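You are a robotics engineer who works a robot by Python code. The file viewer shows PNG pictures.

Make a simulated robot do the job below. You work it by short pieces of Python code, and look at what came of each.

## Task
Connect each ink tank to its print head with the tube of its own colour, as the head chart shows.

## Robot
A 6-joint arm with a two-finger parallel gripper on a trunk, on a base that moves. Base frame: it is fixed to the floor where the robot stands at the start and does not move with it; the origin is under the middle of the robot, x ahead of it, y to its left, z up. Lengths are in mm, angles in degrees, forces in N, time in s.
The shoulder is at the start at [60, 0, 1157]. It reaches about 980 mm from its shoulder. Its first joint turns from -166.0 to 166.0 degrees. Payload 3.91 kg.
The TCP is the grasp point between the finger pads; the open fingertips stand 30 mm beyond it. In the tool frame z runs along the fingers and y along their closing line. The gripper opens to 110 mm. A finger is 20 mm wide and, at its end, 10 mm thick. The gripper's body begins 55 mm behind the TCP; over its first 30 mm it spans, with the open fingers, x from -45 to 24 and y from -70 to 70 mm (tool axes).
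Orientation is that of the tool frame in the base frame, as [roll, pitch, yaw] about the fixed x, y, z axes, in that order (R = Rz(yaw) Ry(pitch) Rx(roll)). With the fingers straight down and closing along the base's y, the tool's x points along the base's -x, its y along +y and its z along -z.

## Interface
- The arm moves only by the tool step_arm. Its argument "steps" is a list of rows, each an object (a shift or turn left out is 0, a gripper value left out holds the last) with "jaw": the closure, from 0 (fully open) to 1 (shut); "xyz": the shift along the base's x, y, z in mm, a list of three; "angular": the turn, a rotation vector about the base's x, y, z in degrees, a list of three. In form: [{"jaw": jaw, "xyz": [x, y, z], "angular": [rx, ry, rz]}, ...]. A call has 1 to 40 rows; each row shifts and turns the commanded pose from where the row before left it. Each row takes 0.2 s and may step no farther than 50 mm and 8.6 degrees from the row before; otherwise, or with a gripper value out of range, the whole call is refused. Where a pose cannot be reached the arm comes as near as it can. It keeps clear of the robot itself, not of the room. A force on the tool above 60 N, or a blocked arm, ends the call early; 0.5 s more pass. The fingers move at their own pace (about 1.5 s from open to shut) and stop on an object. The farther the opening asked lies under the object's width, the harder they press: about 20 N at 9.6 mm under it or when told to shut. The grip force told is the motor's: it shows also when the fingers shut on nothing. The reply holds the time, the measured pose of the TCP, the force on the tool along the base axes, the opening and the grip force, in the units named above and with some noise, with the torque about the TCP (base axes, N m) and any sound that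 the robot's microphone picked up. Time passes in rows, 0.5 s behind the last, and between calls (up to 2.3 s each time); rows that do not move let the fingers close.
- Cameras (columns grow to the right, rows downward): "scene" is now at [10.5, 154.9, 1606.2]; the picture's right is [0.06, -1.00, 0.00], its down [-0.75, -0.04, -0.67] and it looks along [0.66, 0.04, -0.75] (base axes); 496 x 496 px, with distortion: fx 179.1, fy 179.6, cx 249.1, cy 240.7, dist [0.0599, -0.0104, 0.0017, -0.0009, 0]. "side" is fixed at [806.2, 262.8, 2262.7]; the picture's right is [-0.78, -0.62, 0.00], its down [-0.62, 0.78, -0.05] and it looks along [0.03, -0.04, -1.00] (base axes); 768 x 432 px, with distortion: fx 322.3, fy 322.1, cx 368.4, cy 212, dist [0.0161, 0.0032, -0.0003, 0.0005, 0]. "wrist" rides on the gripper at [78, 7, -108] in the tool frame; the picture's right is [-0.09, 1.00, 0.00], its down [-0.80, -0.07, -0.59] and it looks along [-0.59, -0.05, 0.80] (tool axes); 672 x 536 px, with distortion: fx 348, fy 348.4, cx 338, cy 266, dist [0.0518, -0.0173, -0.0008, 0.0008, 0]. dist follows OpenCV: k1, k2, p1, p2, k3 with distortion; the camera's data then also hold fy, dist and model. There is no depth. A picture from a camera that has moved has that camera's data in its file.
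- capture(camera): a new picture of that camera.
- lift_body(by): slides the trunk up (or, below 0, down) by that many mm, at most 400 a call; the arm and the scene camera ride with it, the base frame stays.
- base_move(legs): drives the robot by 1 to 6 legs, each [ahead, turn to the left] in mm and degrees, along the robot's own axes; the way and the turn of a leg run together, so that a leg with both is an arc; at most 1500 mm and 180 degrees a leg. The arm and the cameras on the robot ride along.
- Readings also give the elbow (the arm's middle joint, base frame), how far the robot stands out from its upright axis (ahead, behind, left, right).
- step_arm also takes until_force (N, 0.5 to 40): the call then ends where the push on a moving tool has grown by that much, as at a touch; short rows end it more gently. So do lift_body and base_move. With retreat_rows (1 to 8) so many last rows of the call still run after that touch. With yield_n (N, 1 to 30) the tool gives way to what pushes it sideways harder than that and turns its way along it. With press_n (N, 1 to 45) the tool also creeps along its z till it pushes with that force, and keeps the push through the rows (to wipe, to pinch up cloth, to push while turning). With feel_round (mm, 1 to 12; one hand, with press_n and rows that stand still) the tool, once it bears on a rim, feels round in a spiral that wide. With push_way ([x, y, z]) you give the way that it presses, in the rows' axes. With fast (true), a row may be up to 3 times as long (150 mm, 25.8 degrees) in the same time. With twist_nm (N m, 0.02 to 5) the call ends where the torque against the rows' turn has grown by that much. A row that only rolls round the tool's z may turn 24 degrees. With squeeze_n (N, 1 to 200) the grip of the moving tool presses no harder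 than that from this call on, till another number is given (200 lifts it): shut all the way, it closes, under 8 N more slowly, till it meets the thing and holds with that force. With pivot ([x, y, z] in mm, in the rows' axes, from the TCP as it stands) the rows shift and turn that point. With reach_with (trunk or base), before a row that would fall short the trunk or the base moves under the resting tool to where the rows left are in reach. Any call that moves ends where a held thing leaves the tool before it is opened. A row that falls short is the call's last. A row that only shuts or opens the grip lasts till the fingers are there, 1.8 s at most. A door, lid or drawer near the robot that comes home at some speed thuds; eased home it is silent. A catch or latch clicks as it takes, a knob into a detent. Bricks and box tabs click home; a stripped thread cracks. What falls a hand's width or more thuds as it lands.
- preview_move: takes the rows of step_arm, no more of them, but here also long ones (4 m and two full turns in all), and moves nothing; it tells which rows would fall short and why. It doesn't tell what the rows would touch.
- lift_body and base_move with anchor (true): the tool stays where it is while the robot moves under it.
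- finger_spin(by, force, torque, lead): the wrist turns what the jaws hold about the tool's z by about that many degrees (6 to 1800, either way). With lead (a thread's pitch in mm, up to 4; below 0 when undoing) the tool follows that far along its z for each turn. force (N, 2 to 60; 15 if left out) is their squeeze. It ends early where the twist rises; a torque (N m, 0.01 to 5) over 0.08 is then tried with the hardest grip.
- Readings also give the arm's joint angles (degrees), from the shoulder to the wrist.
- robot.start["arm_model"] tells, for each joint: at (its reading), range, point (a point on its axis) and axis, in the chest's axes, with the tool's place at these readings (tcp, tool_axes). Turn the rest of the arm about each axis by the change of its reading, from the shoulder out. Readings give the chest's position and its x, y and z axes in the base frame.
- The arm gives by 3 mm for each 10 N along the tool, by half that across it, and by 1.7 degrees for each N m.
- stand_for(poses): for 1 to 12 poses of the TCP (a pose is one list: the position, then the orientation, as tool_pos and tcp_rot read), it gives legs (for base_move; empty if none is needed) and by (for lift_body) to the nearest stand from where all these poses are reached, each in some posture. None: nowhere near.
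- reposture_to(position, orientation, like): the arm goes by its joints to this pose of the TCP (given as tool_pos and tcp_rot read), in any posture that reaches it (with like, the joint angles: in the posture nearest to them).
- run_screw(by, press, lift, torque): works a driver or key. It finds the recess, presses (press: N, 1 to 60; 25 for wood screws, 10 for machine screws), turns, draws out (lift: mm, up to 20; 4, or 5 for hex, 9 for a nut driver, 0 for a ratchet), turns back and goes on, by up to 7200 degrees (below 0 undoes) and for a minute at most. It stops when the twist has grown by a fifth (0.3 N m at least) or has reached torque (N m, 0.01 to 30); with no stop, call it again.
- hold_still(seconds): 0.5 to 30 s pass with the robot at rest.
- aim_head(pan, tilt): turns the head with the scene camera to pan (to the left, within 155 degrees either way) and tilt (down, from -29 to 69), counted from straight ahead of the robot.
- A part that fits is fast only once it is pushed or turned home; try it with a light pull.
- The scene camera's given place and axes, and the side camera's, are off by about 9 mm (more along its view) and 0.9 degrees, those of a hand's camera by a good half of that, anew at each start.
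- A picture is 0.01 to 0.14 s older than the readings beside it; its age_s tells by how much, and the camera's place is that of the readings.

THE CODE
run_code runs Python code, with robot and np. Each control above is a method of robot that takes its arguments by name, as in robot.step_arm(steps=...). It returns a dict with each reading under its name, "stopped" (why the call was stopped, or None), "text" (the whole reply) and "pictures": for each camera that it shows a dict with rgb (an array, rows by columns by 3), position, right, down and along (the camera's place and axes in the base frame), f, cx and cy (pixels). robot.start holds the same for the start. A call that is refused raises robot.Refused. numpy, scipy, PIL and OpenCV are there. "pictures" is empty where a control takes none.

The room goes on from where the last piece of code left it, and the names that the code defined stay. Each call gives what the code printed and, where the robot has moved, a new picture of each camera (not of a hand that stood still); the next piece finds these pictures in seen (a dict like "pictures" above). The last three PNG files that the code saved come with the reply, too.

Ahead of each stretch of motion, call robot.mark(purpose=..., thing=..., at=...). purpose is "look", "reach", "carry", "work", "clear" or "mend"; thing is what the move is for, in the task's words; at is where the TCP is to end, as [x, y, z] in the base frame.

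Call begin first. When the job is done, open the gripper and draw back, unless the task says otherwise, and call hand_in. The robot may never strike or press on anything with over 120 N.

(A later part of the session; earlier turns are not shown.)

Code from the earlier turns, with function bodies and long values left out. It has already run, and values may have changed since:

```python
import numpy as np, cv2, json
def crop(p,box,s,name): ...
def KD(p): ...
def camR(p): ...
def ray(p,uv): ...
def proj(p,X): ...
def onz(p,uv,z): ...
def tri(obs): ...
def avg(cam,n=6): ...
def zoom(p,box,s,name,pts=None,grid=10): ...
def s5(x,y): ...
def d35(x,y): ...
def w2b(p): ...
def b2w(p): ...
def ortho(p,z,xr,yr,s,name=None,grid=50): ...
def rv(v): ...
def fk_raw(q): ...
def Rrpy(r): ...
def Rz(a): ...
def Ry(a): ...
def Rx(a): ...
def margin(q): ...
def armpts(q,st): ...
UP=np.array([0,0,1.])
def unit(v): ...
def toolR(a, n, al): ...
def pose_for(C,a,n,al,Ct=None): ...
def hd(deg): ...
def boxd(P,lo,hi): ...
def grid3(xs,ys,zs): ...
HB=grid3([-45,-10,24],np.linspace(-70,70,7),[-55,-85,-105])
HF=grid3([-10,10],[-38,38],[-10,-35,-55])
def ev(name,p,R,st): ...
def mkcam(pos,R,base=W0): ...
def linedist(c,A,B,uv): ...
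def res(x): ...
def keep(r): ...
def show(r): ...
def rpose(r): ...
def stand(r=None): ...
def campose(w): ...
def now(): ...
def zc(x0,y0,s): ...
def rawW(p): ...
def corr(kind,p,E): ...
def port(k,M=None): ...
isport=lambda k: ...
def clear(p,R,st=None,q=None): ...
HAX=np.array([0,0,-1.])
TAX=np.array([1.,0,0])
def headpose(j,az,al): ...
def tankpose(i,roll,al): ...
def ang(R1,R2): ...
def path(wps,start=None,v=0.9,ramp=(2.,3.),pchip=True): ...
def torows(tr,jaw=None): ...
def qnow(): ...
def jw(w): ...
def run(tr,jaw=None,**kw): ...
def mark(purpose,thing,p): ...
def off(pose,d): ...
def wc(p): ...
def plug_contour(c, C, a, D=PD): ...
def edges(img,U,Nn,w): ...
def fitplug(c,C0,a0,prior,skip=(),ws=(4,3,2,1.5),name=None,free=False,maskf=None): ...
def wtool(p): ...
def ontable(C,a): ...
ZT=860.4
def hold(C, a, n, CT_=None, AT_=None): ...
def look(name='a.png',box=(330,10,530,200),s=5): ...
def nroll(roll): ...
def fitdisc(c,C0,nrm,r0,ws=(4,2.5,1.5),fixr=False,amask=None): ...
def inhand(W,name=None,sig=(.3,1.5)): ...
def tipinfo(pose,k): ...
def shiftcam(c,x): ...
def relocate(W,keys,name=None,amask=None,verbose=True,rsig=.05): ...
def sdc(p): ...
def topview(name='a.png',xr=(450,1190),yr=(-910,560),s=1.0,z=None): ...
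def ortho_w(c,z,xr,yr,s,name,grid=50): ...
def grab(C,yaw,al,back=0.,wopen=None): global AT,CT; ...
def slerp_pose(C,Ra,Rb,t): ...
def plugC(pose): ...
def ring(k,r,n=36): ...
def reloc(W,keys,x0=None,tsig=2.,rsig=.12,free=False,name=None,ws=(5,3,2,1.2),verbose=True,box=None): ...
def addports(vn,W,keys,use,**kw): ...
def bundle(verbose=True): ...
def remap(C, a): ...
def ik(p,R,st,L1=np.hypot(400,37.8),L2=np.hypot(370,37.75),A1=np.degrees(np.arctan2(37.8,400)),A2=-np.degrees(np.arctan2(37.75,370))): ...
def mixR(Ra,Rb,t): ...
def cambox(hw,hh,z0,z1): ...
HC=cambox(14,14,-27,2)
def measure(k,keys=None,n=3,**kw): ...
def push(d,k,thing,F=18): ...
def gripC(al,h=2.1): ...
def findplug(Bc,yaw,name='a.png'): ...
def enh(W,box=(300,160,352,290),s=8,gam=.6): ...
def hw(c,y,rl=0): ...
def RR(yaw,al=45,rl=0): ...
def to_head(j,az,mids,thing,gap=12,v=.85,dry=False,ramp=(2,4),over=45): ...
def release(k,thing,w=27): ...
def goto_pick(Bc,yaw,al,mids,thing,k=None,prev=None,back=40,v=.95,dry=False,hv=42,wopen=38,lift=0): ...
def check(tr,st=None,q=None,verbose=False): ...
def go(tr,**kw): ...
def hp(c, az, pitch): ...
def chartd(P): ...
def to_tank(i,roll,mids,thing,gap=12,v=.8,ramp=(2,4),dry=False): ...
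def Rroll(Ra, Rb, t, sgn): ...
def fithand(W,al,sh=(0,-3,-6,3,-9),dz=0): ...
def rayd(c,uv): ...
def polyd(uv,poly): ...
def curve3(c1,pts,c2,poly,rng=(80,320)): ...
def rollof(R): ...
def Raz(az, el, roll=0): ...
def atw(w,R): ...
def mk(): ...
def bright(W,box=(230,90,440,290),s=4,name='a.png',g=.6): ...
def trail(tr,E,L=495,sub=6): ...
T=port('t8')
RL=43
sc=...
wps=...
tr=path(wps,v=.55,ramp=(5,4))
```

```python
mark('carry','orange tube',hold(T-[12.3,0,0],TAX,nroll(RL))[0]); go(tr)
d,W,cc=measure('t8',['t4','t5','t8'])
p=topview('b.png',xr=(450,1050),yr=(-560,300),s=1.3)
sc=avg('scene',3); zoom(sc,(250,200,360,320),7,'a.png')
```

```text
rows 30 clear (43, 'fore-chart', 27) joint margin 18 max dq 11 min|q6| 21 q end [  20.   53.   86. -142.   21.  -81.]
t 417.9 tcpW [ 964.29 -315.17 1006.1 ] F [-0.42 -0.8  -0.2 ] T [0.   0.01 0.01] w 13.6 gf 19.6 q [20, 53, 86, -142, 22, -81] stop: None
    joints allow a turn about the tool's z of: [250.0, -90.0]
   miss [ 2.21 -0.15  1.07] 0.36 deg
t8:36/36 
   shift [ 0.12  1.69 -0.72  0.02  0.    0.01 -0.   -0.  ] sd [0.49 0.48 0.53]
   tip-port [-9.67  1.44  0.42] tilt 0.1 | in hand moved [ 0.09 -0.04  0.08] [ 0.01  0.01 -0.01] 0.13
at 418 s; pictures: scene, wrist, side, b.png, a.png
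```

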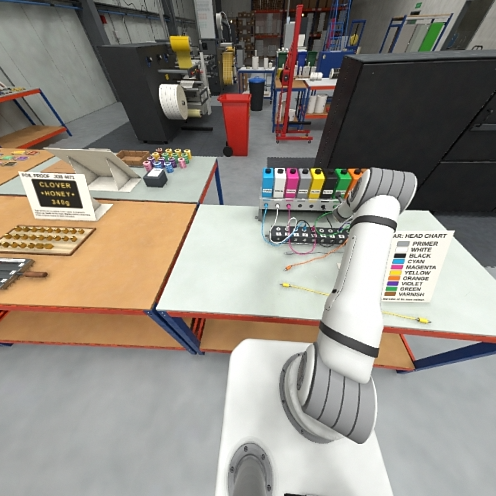

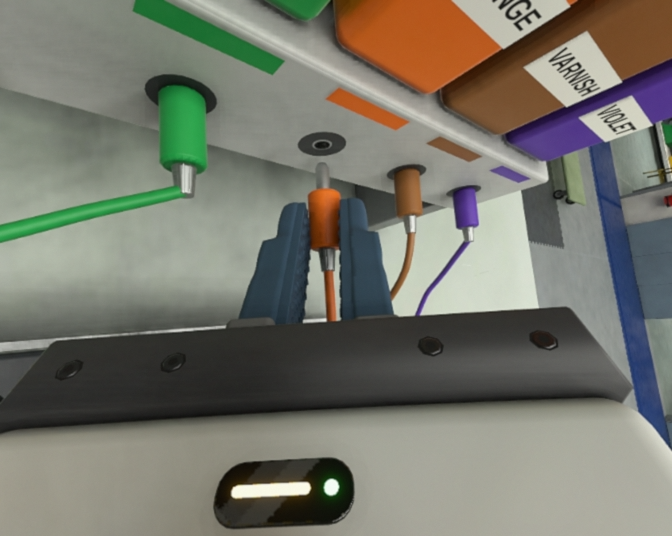

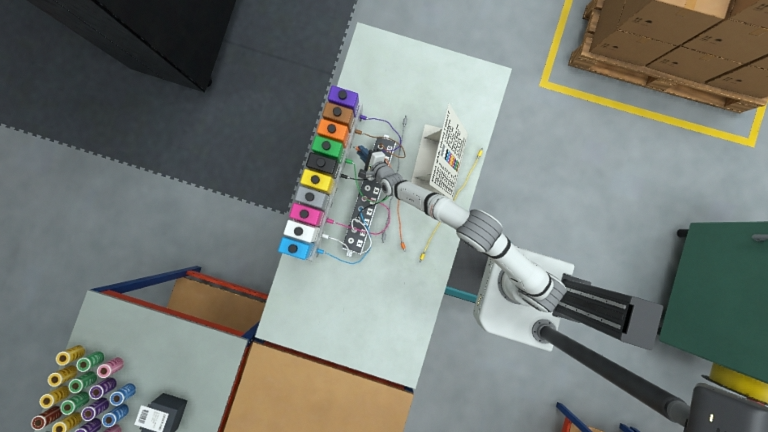

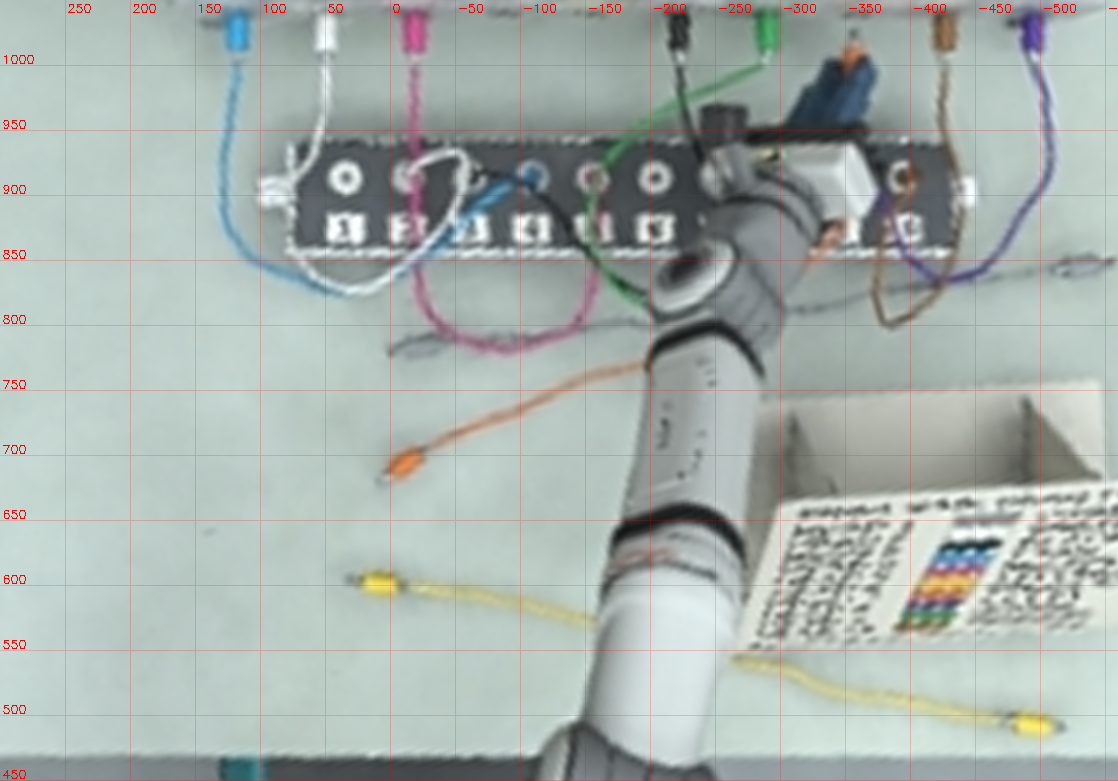

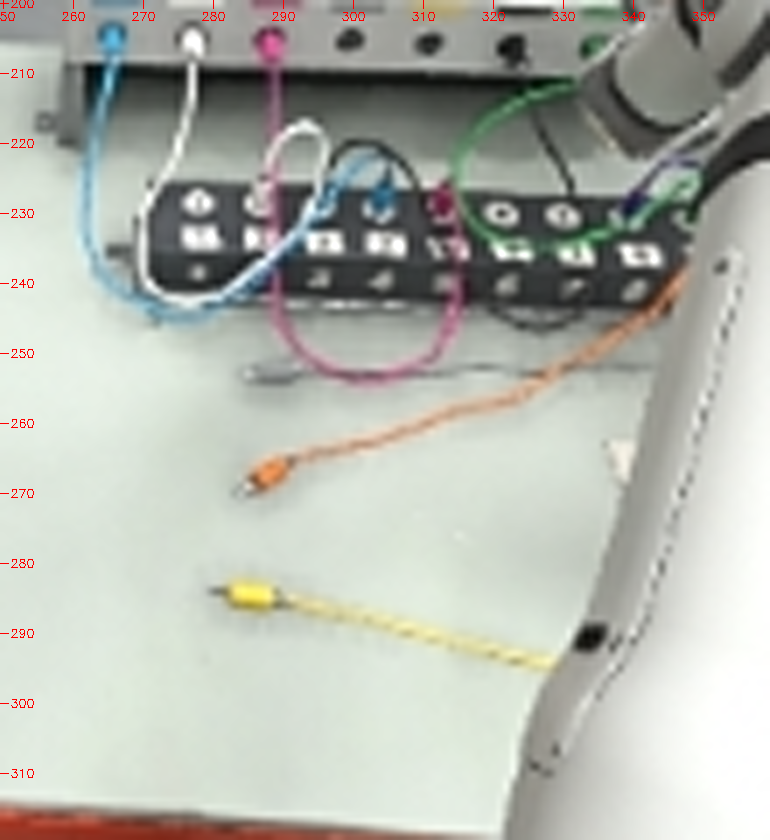

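```python
r=push(d,'t8','orange tube'); 
p=topview('b.png',xr=(560,1050),yr=(-420,120),s=2)
for yw in (110,125,140): ev('g',*pose_for([695,-15,ZT+7],hd(yw),UP,45),stand())
for az in (100,110,120,130,140,150): ev('h7 %d'%az,*headpose(7,az,45),stand())
```

```text
t 421.7 tcpW [ 991.07 -316.61 1005.9 ] F [ 3.98 -0.79 -0.9 ] T [-0.01 -0.02  0.01] w 13.6 gf 20.1 q [19, 56, 80, -134, 19, -89] stop: None
    mean force: [3.83, 0.87, -0.71]
    joints allow a turn about the tool's z of: [260.0, -80.0]
    a touch in row 13; it went on from row 16
    heard: snap
g [([17, 55, 101, 40, 62, 22], 46), ([17, 55, 101, -140, -62, -158], 14)] (37, 'body-table')
g [([14, 57, 94, 30, 68, 20], 47), ([14, 57, 94, -150, -68, -160], 12)] (37, 'body-table')
g [([11, 59, 89, 21, 74, 16], 41), ([11, 59, 89, -159, -74, -164], 5)] (29, 'body-bar')
h7 100 [([6, 59, 77, -63, 50, 119], 53), ([6, 59, 77, 117, -50, -61], 47)] (33, 'fing-bar')
h7 110 [([7, 56, 84, -71, 42, 120], 52), ([7, 56, 84, 109, -42, -60], 55)] (33, 'fing-bar')
h7 120 [([9, 53, 90, -83, 34, 123], 49), ([9, 53, 90, 97, -34, -57], 57)] (33, 'fing-bar')
h7 130 [([11, 51, 95, -97, 27, 129], 43), ([11, 51, 95, 83, -27, -51], 52)] (33, 'fing-bar')
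h7 140 [([13, 50, 98, -116, 21, 138], 34), ([13, 50, 98, 64, -21, -42], 49)] (33, 'fing-bar')
h7 150 [([16, 49, 101, -142, 17, 154], 18), ([16, 49, 101, 38, -17, -26], 46)] (33, 'fing-bar')
at 422 s; pictures: scene, wrist, side, b.png
```

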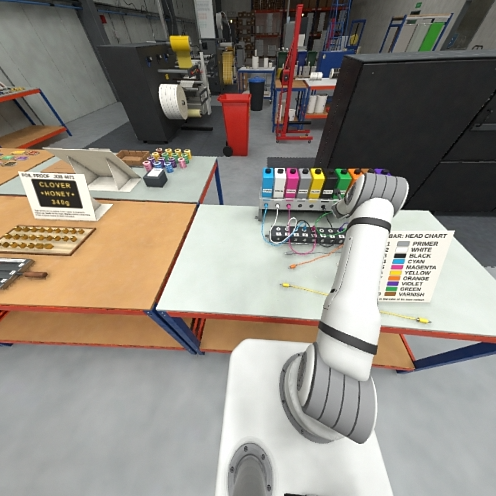

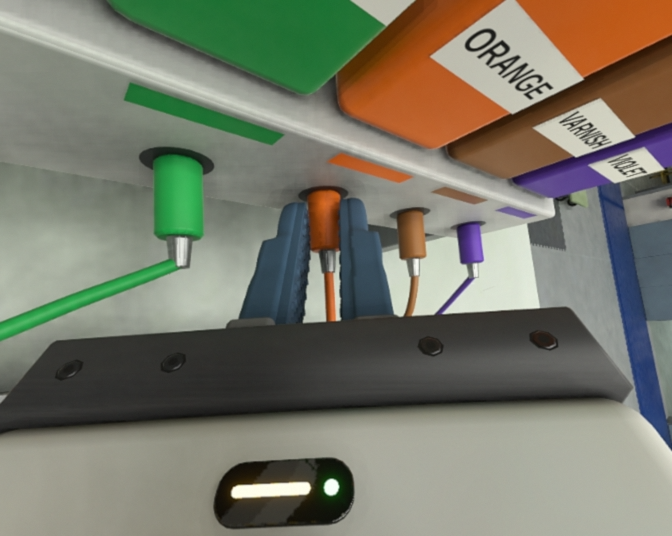

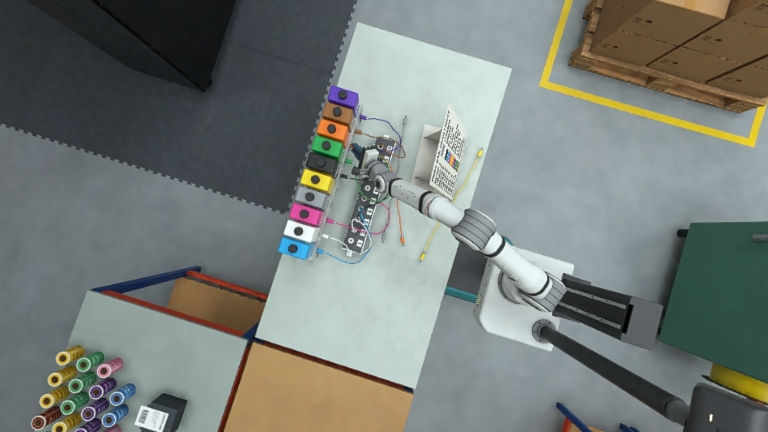

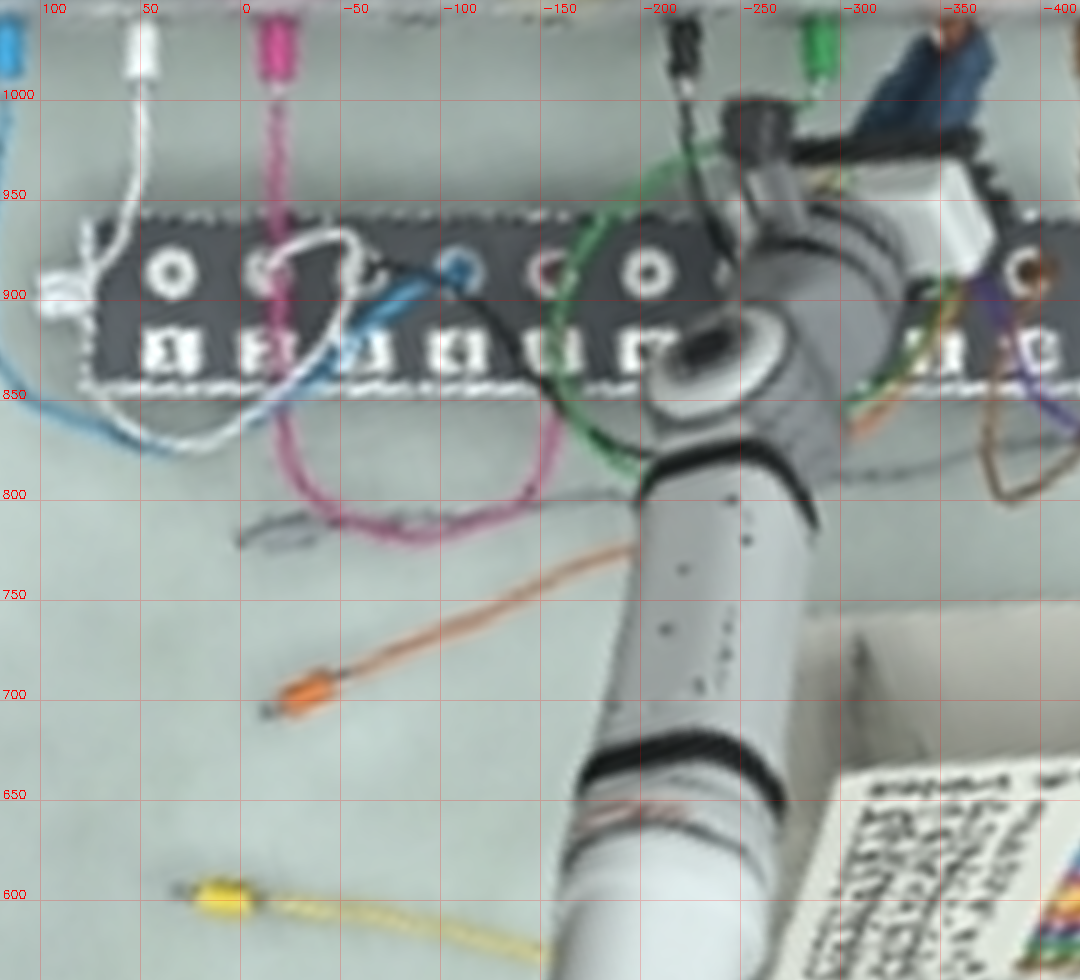

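```python
Bc=np.array([703,-33,ZT+7]); s=now(); g=pose_for(Bc,hd(116),UP,45)
mids=[([915,-235,1085],Rroll(s[1],g[1],.18,1)),([835,-140,1105],Rroll(s[1],g[1],.5,1)),([745,-72,1030],Rroll(s[1],g[1],.88,1))]
tr=goto_pick(Bc,116,45,mids,'orange tube','t8','orange tube',back=40,lift=8,dry=True,v=.99); q=check(tr,verbose=True)
print([round(float(min((t[0]+HF@t[1].T)[:,2].min(),(t[0]+HC@t[1].T)[:,2].min(),(t[0]+HB@t[1].T)[:,2].min()))) for t in tr])
```

```text
rows 39 clear (41, 'fing-rack', 0) joint margin 26 max dq 22 min|q6| 9 q end [18. 52. 97. 33. 70. 24.]
grasp [([18, 57, 96, 34, 66, 22], 49), ([18, 57, 96, -146, -66, -158], 14)] (37, 'body-table')
0 [ 982. -311. 1013.] [  19.   54.   82. -135.   20.  -88.] (41, 'fing-rack')
1 [ 960. -294. 1036.] [  18.   49.   89. -136.   21.  -86.] (64, 'fing-rack')
2 [ 942. -273. 1057.] [  17.   44.   93. -129.   19.  -85.] (73, 'wrist-chart')
3 [ 935. -264. 1067.] [  16.   42.   94. -120.   16.  -86.] (80, 'wrist-chart')
4 [ 930. -256. 1073.] [  16.   40.   94. -109.   13.  -89.] (86, 'wrist-chart')
5 [ 926. -250. 1078.] [ 16.  39.  94. -94.  11. -95.] (91, 'wrist-chart')
6 [ 922. -244. 1081.] [  17.   38.   94.  -75.    9. -106.] (96, 'wrist-chart')
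7 [ 917. -238. 1084.] [  17.   37.   94.  -53.    9. -120.] (93, 'body-chart')
8 [ 912. -231. 1086.] [  17.   36.   95.  -32.    9. -133.] (86, 'body-chart')
9 [ 906. -223. 1089.] [  17.   36.   95.  -16.   11. -142.] (81, 'body-chart')
10 [ 899. -215. 1091.] [  17.   35.   96.   -4.   13. -146.] (80, 'body-chart')
11 [ 893. -207. 1094.] [  17.   34.   96.    4.   15. -145.] (84, 'body-chart')
12 [ 886. -198. 1096.] [  17.   33.   96.    9.   18. -142.] (85, 'body-chart')
13 [ 879. -189. 1098.] [  17.   32.   97.   12.   20. -137.] (85, 'body-chart')
14 [ 871. -180. 1100.] [  17.   31.   97.   14.   23. -131.] (82, 'body-chart')
15 [ 864. -171. 1102.] [  17.   31.   97.   15.   27. -124.] (83, 'body-chart')
16 [ 856. -162. 1103.] [  17.   30.   97.   16.   30. -116.] (89, 'body-chart')
17 [ 849. -154. 1104.] [  16.   30.   97.   16.   33. -109.] (89, 'cam-chart')
18 [ 841. -146. 1105.] [  16.   30.   97.   17.   37. -101.] (79, 'cam-chart')
19 [ 834. -139. 1105.] [ 16.  30.  96.  18.  40. -94.] (71, 'cam-chart')
20 [ 827. -133. 1104.] [ 16.  30.  96.  19.  44. -87.] (68, 'cam-chart')
21 [ 820. -127. 1103.] [ 16.  30.  95.  20.  47. -80.] (69, 'cam-chart')
22 [ 813. -121. 1100.] [ 17.  31.  95.  21.  50. -73.] (66, 'cam-chart')
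23 [ 807. -115. 1097.] [ 17.  31.  95.  22.  52. -66.] (68, 'cam-chart')
24 [ 800. -110. 1092.] [ 17.  32.  95.  23.  55. -60.] (75, 'cam-chart')
25 [ 794. -105. 1087.] [ 17.  32.  95.  24.  57. -53.] (84, 'cam-chart')
26 [ 787. -100. 1082.] [ 17.  33.  95.  26.  59. -46.] (92, 'body-chart')
27 [ 781.  -96. 1075.] [ 18.  34.  96.  27.  60. -39.] (81, 'body-chart')
28 [ 774.  -91. 1068.] [ 18.  35.  96.  28.  62. -32.] (73, 'body-chart')
29 [ 768.  -86. 1060.] [ 18.  36.  96.  29.  63. -26.] (68, 'body-chart')
30 [ 761.  -82. 1052.] [ 18.  37.  97.  29.  65. -19.] (68, 'body-chart')
31 [ 754.  -78. 1042.] [ 18.  38.  97.  30.  66. -12.] (73, 'body-chart')
32 [ 747.  -73. 1033.] [18. 39. 97. 30. 67. -4.] (69, 'wrist-chart')
33 [ 740.  -69. 1020.] [18. 41. 97. 31. 69.  3.] (61, 'wrist-chart')
34 [ 732.  -65. 1000.] [18. 43. 97. 31. 69.  9.] (51, 'wrist-chart')
35 [725. -61. 974.] [18. 46. 97. 32. 69. 15.] (46, 'wrist-chart')
36 [719. -58. 951.] [18. 49. 97. 32. 70. 20.] (48, 'fore-chart')
37 [715. -56. 937.] [18. 51. 97. 33. 70. 23.] (45, 'fore-chart')
38 [714. -55. 933.] [18. 52. 97. 33. 70. 24.] (43, 'fore-chart')
rows 39 clear (41, 'fing-rack', 0) joint margin 26 max dq 22 min|q6| 9 q end [18. 52. 97. 33. 70. 24.]
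[962, 970, 993, 1020, 1037, 1051, 1065, 1076, 1084, 1084, 1083, 1083, 1083, 1085, 1087, 1090, 1093, 1096, 1098, 1101, 1104, 1106, 1107, 1105, 1098, 1091, 1084, 1076, 1068, 1060, 1051, 1041, 1032, 1022, 1011, 993, 970, 949, 937, 933]
at 422 s; pictures: none, as the robot has not moved
```

```python
mids=[([918,-245,1085],RR(-38,47,28)),([850,-165,1110],RR(-100,58,8)),([785,-100,1090],RR(-165,62)),([735,-66,1010],RR(-228,49))]
tr=goto_pick(Bc,116,45,mids,'orange tube','t8','orange tube',back=40,lift=8,dry=True,v=.99); q=check(tr,verbose=True)
```

```text
rows 34 clear (42, 'fing-rack', 0) joint margin 26 max dq 18 min|q6| 20 q end [18. 52. 97. 33. 70. 24.]
grasp [([18, 57, 96, 34, 66, 22], 49), ([18, 57, 96, -146, -66, -158], 14)] (37, 'body-table')
0 [ 982. -311. 1013.] [  19.   54.   82. -135.   20.  -88.] (42, 'fing-rack')
1 [ 959. -294. 1037.] [  18.   49.   89. -135.   21.  -86.] (64, 'fing-rack')
2 [ 942. -275. 1059.] [  15.   45.   92. -117.   24.  -96.] (79, 'fing-rack')
3 [ 934. -266. 1069.] [  13.   44.   91. -101.   28. -103.] (84, 'fing-rack')
4 [ 929. -259. 1076.] [  11.   43.   89.  -88.   33. -108.] (87, 'fing-rack')
5 [ 924. -252. 1081.] [  10.   44.   87.  -77.   38. -111.] (83, 'body-rack')
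6 [ 918. -245. 1085.] [   9.   44.   85.  -69.   43. -111.] (77, 'body-rack')
7 [ 911. -237. 1089.] [   8.   44.   82.  -62.   48. -110.] (74, 'body-rack')
8 [ 903. -228. 1093.] [   7.   45.   80.  -56.   54. -108.] (72, 'body-rack')
9 [ 896. -218. 1097.] [   6.   45.   77.  -51.   59. -105.] (72, 'body-rack')
10 [ 887. -208. 1101.] [   6.   45.   75.  -46.   63. -100.] (74, 'body-rack')
11 [ 878. -198. 1105.] [  6.  45.  74. -42.  67. -95.] (79, 'body-rack')
12 [ 869. -187. 1107.] [  5.  45.  73. -38.  71. -90.] (86, 'body-rack')
13 [ 860. -176. 1109.] [  5.  45.  72. -35.  74. -83.] (93, 'body-rack')
14 [ 851. -166. 1110.] [  5.  45.  72. -32.  77. -76.] (92, 'body-rack')
15 [ 842. -157. 1110.] [  5.  44.  72. -29.  79. -69.] (93, 'body-rack')
16 [ 834. -147. 1108.] [  5.  44.  73. -27.  80. -62.] (95, 'body-rack')
17 [ 825. -138. 1106.] [  5.  44.  73. -24.  82. -54.] (100, 'body-rack')
18 [ 816. -129. 1104.] [  5.  43.  74. -21.  83. -46.] (106, 'body-rack')
19 [ 808. -121. 1101.] [  5.  43.  75. -18.  84. -39.] (114, 'body-rack')
20 [ 800. -113. 1098.] [  5.  43.  75. -15.  85. -32.] (123, 'body-rack')
21 [ 792. -106. 1094.] [  5.  43.  76. -12.  86. -24.] (134, 'body-rack')
22 [ 785. -100. 1090.] [  6.  43.  77.  -9.  87. -17.] (138, 'body-chart')
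23 [ 778.  -94. 1085.] [  7.  43.  77.  -6.  88. -11.] (127, 'body-chart')
24 [ 772.  -90. 1079.] [ 8. 44. 78. -2. 88. -4.] (118, 'body-chart')
25 [ 766.  -85. 1071.] [ 9. 45. 78.  1. 89.  2.] (112, 'body-chart')
26 [ 760.  -81. 1061.] [10. 45. 80.  5. 89.  8.] (110, 'body-chart')
27 [ 754.  -77. 1050.] [11. 46. 81.  9. 88. 13.] (108, 'body-chart')
28 [ 747.  -73. 1036.] [13. 46. 84. 14. 86. 18.] (103, 'body-chart')
29 [ 740.  -69. 1020.] [14. 47. 87. 19. 83. 21.] (97, 'body-chart')
30 [731. -64. 998.] [16. 47. 90. 24. 79. 24.] (84, 'wrist-chart')
31 [722. -59. 964.] [17. 50. 94. 29. 74. 24.] (62, 'fore-chart')
32 [716. -56. 940.] [18. 51. 96. 32. 71. 24.] (47, 'fore-chart')
33 [714. -55. 933.] [18. 52. 97. 33. 70. 24.] (43, 'fore-chart')
rows 34 clear (42, 'fing-rack', 0) joint margin 26 max dq 18 min|q6| 20 q end [18. 52. 97. 33. 70. 24.]
at 422 s; pictures: none, as the robot has not moved
```

```python
goto_pick(Bc,116,45,mids,'orange tube','t8','orange tube',back=40,lift=8,v=.99); C,yaw,W=findplug(Bc,116)
p=topview('b.png',xr=(560,1050),yr=(-420,120),s=2)
```

```text
rows 34 clear (42, 'fing-rack', 0) joint margin 26 max dq 18 min|q6| 20 q end [18. 52. 97. 33. 70. 24.]
grasp [([18, 57, 96, 34, 66, 22], 49), ([18, 57, 96, -146, -66, -158], 14)] (37, 'body-table')
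t 430.0 tcpW [712.83 -56.29 931.3 ] F [ 0.14 -0.48 -0.2 ] T [-0.01  0.   -0.01] w 38.3 gf 0.1 q [18, 52, 97, 33, 70, 24] stop: None
    joints allow a turn about the tool's z of: [140.0, -190.0]
   miss [-1.44 -1.35  0.49] 0.12 deg
plug [702.15 -34.21 867.4 ] yaw 116.3 err 0.12 48
at 430 s; pictures: scene, wrist, side, a.png, b.png
```

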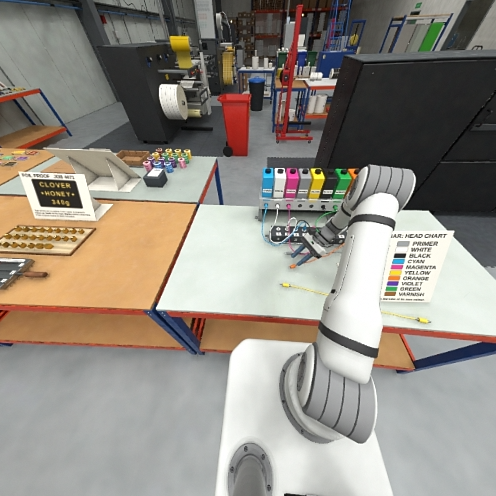

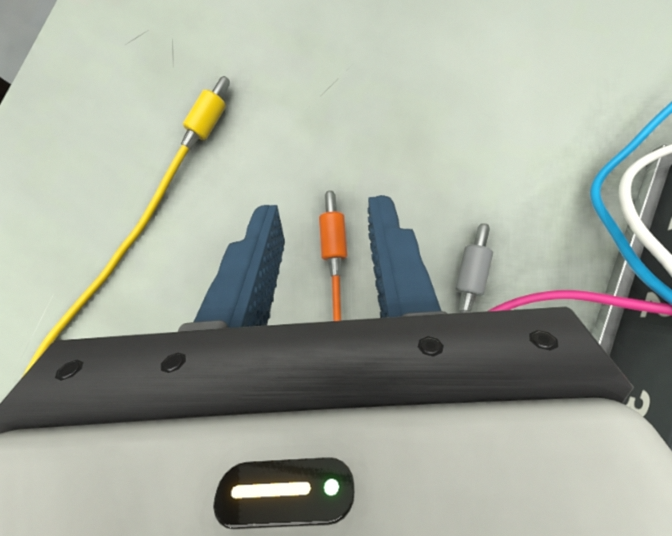

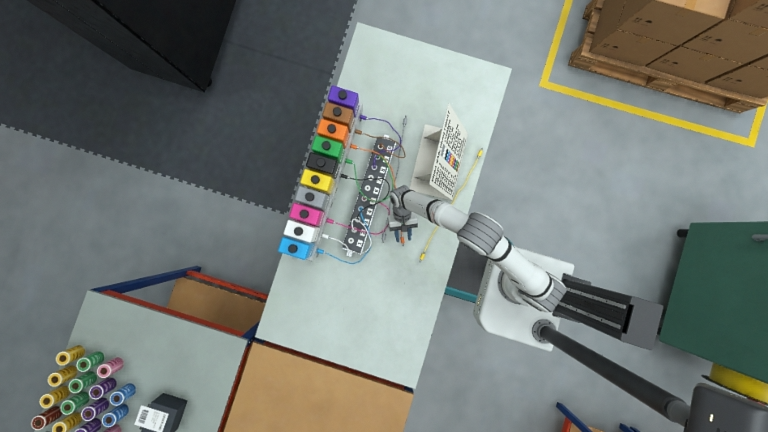

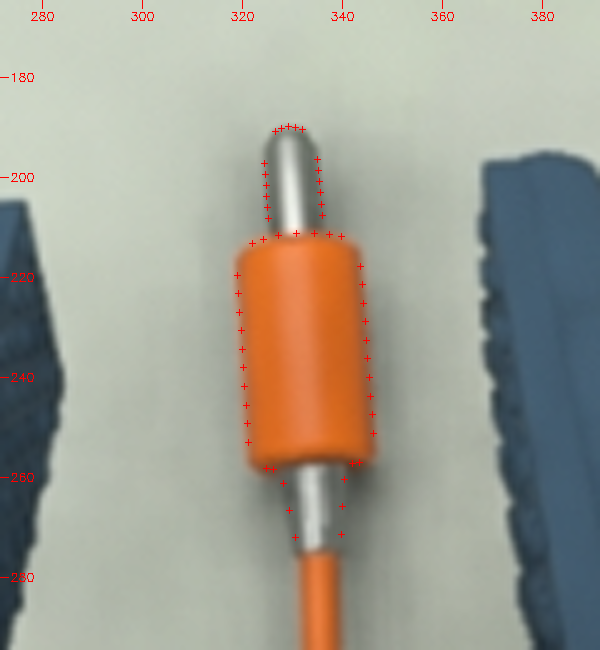

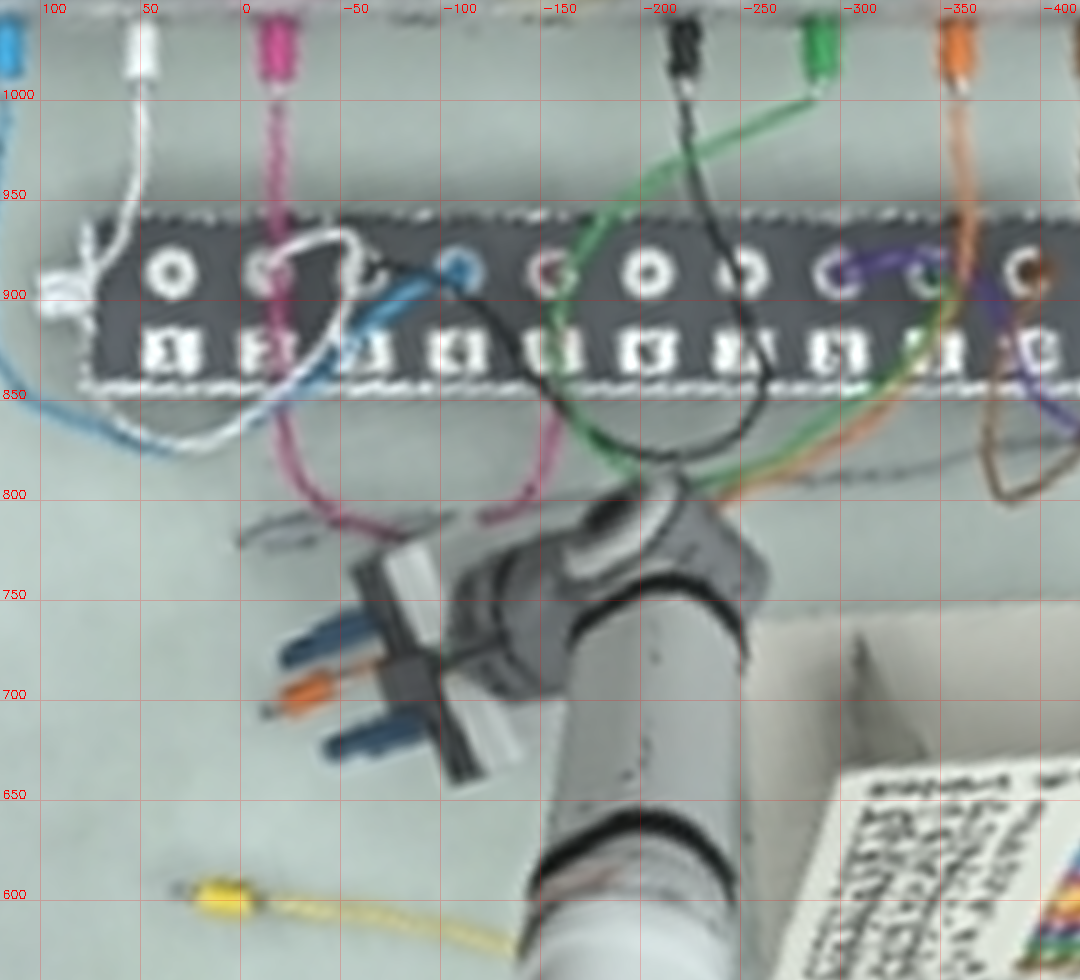

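```python
W=grab(C,yaw,45,back=0.5); CT,AT=fithand(W,45)
c0=wtool(W); p9=np.array([897.2-1.0,-322.9+2,945.8-1.3]); R9=Raz(135,45)
cw=dict(c0); cw['position']=p9+R9@np.array(c0['position'])
for k in ('right','down','along'): cw[k]=R9@np.array(c0[k])
print(proj(cw,np.array([port('h7'),port('h8')])))
poly=proj(sdc(p),np.array([[x,y,ZT+7] for x,y in [(1000,-222),(975,-225),(950,-234),(912,-250),(885,-258),(860,-262),(835,-250)]],float))
V=curve3(cw,[(378,8),(410,50),(455,92),(520,130),(580,170),(640,215)],sdc(p),poly,rng=(30,200))
```

```text
t 434.8 tcpW [711.48 -52.02 889.1 ] F [-0.31 -0.52  0.7 ] T [ 0.    0.01 -0.01] w 13.8 gf 20.2 q [18, 57, 96, 34, 66, 21] stop: None
    joints allow a turn about the tool's z of: [150.0, -190.0]
    a touch in row 16; it went on from row 17
corner z 861.5 CT [-1.32  0.07 31.86] AT [ 0.71 -0.03  0.71] e 0.17 24 front gap 5.6
corner z 861.5 CT [-1.33  0.08 31.85] AT [ 0.71 -0.03  0.71] e 0.16 24 front gap 5.6
[[554.8   93.67]
 [406.26 162.59]]
(378, 8) [ 842. -243.  932.] 0.0
(410, 50) [ 863. -253.  920.] 0.0
(455, 92) [ 873. -251.  925.] 0.0
(520, 130) [ 891. -246.  929.] 0.0
(580, 170) [ 906. -240.  937.] 0.0
(640, 215) [ 919. -234.  947.] 0.0
at 435 s; pictures: scene, wrist, side, a.png
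```

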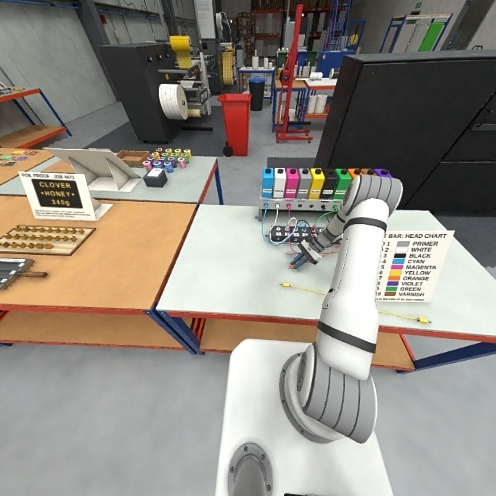

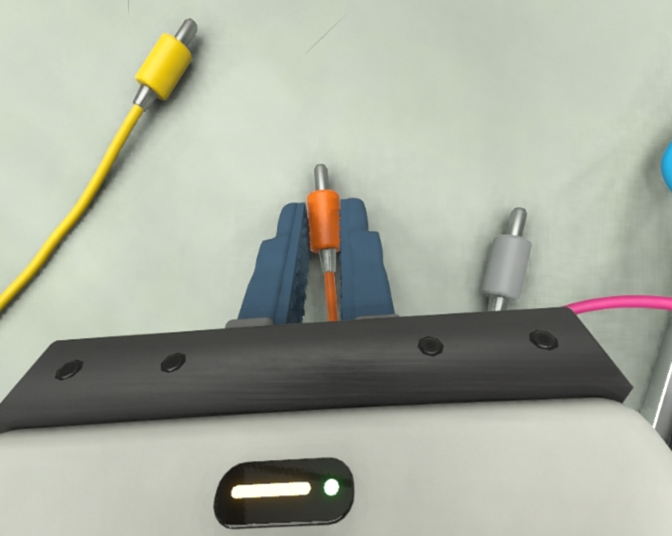

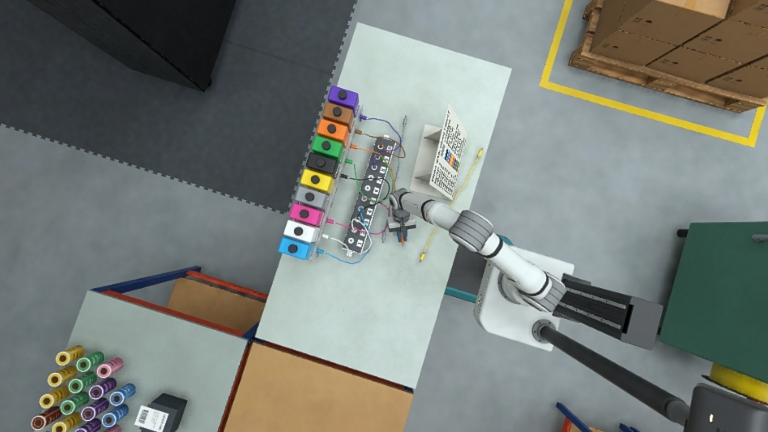

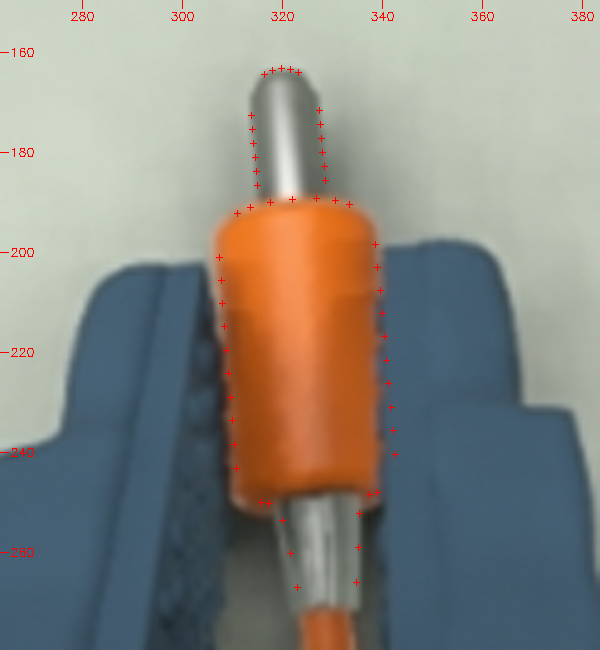

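```python
H=port('h7'); AZ=130
wps=[hp([706,-42,925],117,4),hp([745,-80,1010],122,32),hp([825,-145,1050],127,64),hp([897,-208,1025],130,86),hp(H+[-3,29,62],AZ,90),hp(H+[-2,23,37],AZ,90),hp(H+[0,0,34.5],AZ,90)]
tr=path(wps,v=.72,ramp=(2,6)); check(tr,verbose=True); print(np.array([plugC(t)-H for t in tr[-9:]]).round(0))
```

```text
0 [713. -54. 898.] [18. 56. 96. 34. 67. 22.] (44, 'fore-chart')
1 [713. -56. 924.] [18. 52. 97. 32. 67. 23.] (46, 'fore-chart')
2 [716. -61. 957.] [18. 48. 98. 30. 68. 26.] (48, 'wrist-chart')
3 [721. -67. 986.] [17. 43. 99. 26. 66. 29.] (57, 'wrist-chart')
4 [ 728.  -71. 1006.] [ 15.  39. 100.  23.  63.  32.] (75, 'body-chart')
5 [ 735.  -76. 1022.] [ 14.  37. 100.  19.  61.  35.] (73, 'body-chart')
6 [ 743.  -81. 1034.] [ 13.  35. 100.  14.  58.  37.] (72, 'body-chart')
7 [ 751.  -87. 1044.] [ 12.  33. 101.  10.  55.  40.] (76, 'body-chart')
8 [ 760.  -94. 1054.] [ 11.  31. 101.   5.  52.  43.] (80, 'body-chart')
9 [ 772. -102. 1063.] [ 10.  30. 101.  -1.  49.  47.] (82, 'body-chart')
10 [ 786. -112. 1072.] [  9.  30. 100.  -6.  46.  51.] (84, 'body-chart')
11 [ 801. -123. 1077.] [  8.  30. 100. -13.  43.  55.] (88, 'body-chart')
12 [ 815. -133. 1080.] [  8.  30. 100. -20.  39.  61.] (94, 'body-chart')
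13 [ 830. -146. 1078.] [  8.  31. 100. -29.  36.  67.] (98, 'body-chart')
14 [ 848. -162. 1073.] [  8.  33.  99. -40.  32.  76.] (101, 'body-chart')
15 [ 866. -178. 1063.] [  8.  36.  98. -53.  30.  87.] (105, 'body-chart')
16 [ 883. -191. 1048.] [  8.  39.  98. -69.  28. 102.] (99, 'body-rack')
17 [ 891. -195. 1019.] [  8.  43.  98. -82.  29. 115.] (93, 'body-rack')
18 [ 894. -198.  994.] [  8.  46.  97. -89.  29. 121.] (79, 'fing-bar')
19 [ 895. -202.  974.] [  8.  48.  97. -92.  29. 125.] (60, 'fing-bar')
20 [ 896. -215.  970.] [ 10.  48.  96. -93.  28. 125.] (56, 'fing-bar')
21 [ 897. -224.  970.] [ 10.  49.  96. -93.  27. 124.] (56, 'fing-bar')
22 [ 897. -226.  970.] [ 11.  49.  95. -93.  27. 124.] (56, 'fing-bar')
rows 23 clear (44, 'fore-chart', 0) joint margin 46 max dq 16 min|q6| 27 q end [ 11.  49.  95. -93.  27. 124.]
[[-54.  70. 132.]
 [-33.  51. 124.]
 [-15.  36. 111.]
 [ -6.  32.  83.]
 [ -3.  28.  58.]
 [ -2.  24.  39.]
 [ -1.  11.  35.]
 [ -0.   3.  35.]
 [  0.   0.  34.]]
at 435 s; pictures: none, as the robot has not moved
```

```python
mark('carry','orange tube',hold(H+[0,0,12.3],HAX,hd(AZ))[0]); go(tr)
d,W,cc=measure('h7',['h6','h7']); bright(W)
p=avg('side',4); zoom(p,(330,135,430,235),9,'b.png')
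```

```text
rows 23 clear (44, 'fore-chart', 0) joint margin 46 max dq 16 min|q6| 27 q end [ 11.  49.  95. -93.  27. 124.]
t 439.7 tcpW [ 895.61 -226.5   969.1 ] F [ 0.16 -0.7   0.4 ] T [-0.01 -0.01  0.01] w 14.0 gf 19.9 q [11, 49, 96, -94, 27, 125] stop: None
    joints allow a turn about the tool's z of: [40.0, -290.0]
   miss [-0.65  0.58 -0.91] 0.45 deg
h6:26/26 h7:34/36 
   shift [-0.28  1.66 -1.14 -0.04  0.02 -0.04  0.02  0.01] sd [0.3  0.15 0.3 ]
   tip-port [-1.62  1.9   5.41] tilt 1.2 | in hand moved [-0.1  -0.18 -0.11] [ 0.    0.02 -0.  ] 0.19
at 440 s; pictures: scene, wrist, side, a.png, b.png
```

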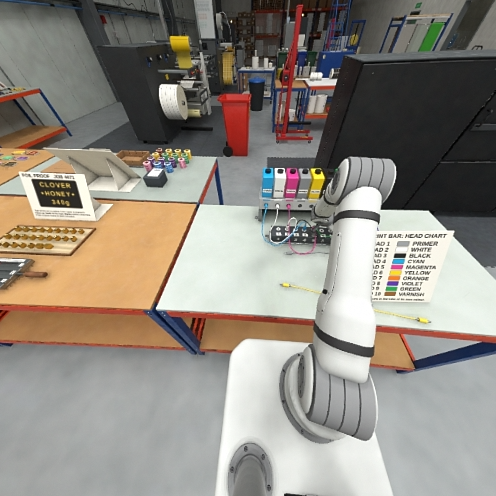

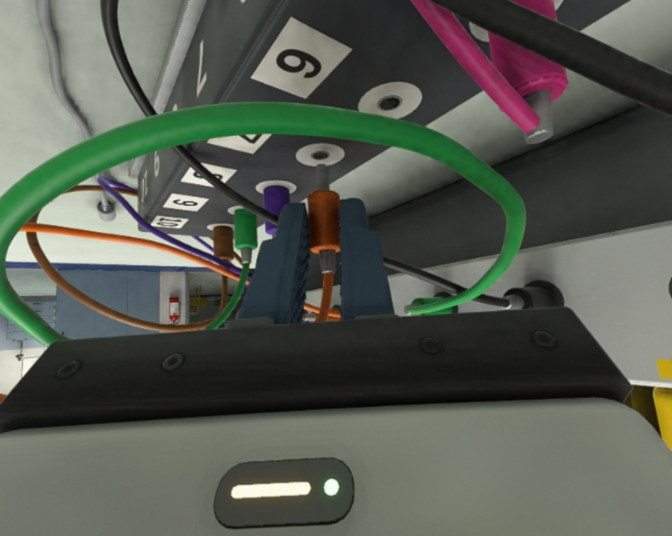

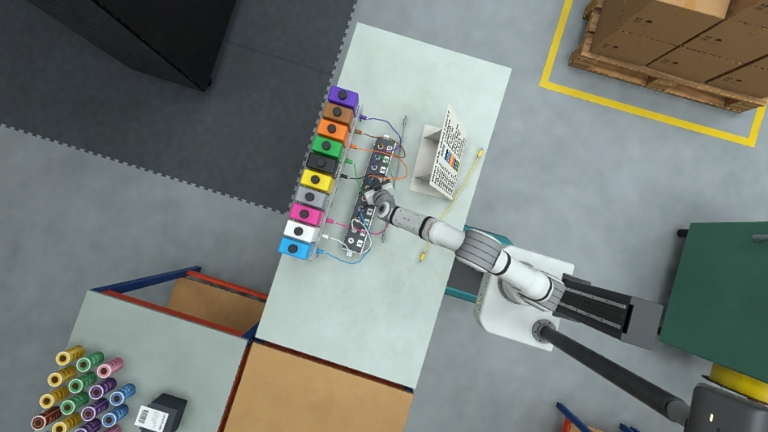

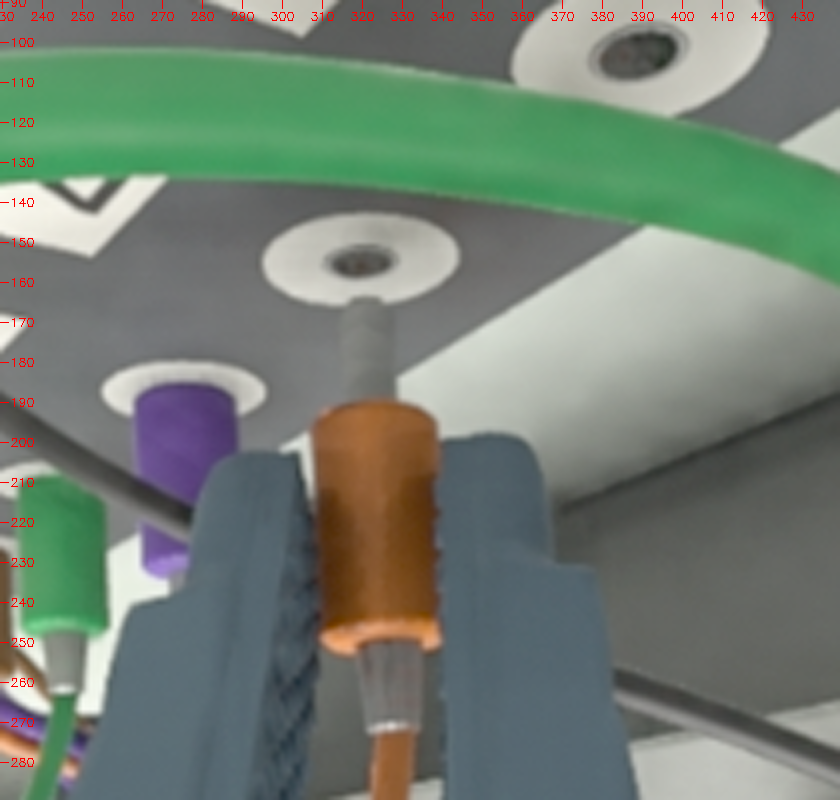

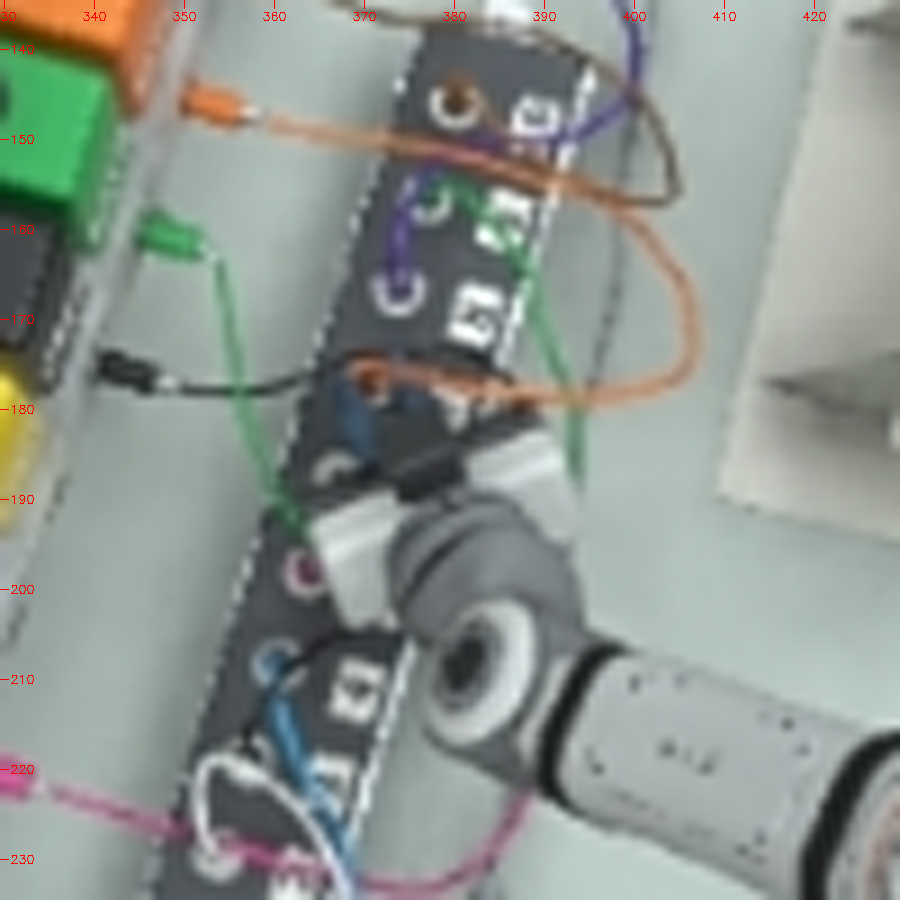

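```python
r=push(d,'h7','orange tube'); W=avg('wrist',3); bright(W)
p=avg('side',4); zoom(p,(330,135,430,235),9,'b.png')
```

```text
t 443.5 tcpW [ 897.41 -229.34  948.4 ] F [-0.96 -0.81 -2.9 ] T [0.04 0.11 0.  ] w 14.0 gf 19.4 q [11, 51, 95, -97, 27, 129] stop: None
    mean force: [-0.82, -0.87, -3.47]
    joints allow a turn about the tool's z of: [40.0, -300.0]
    a touch in row 13; it went on from row 16
    heard: snap
at 444 s; pictures: scene, wrist, side, a.png, b.png
```

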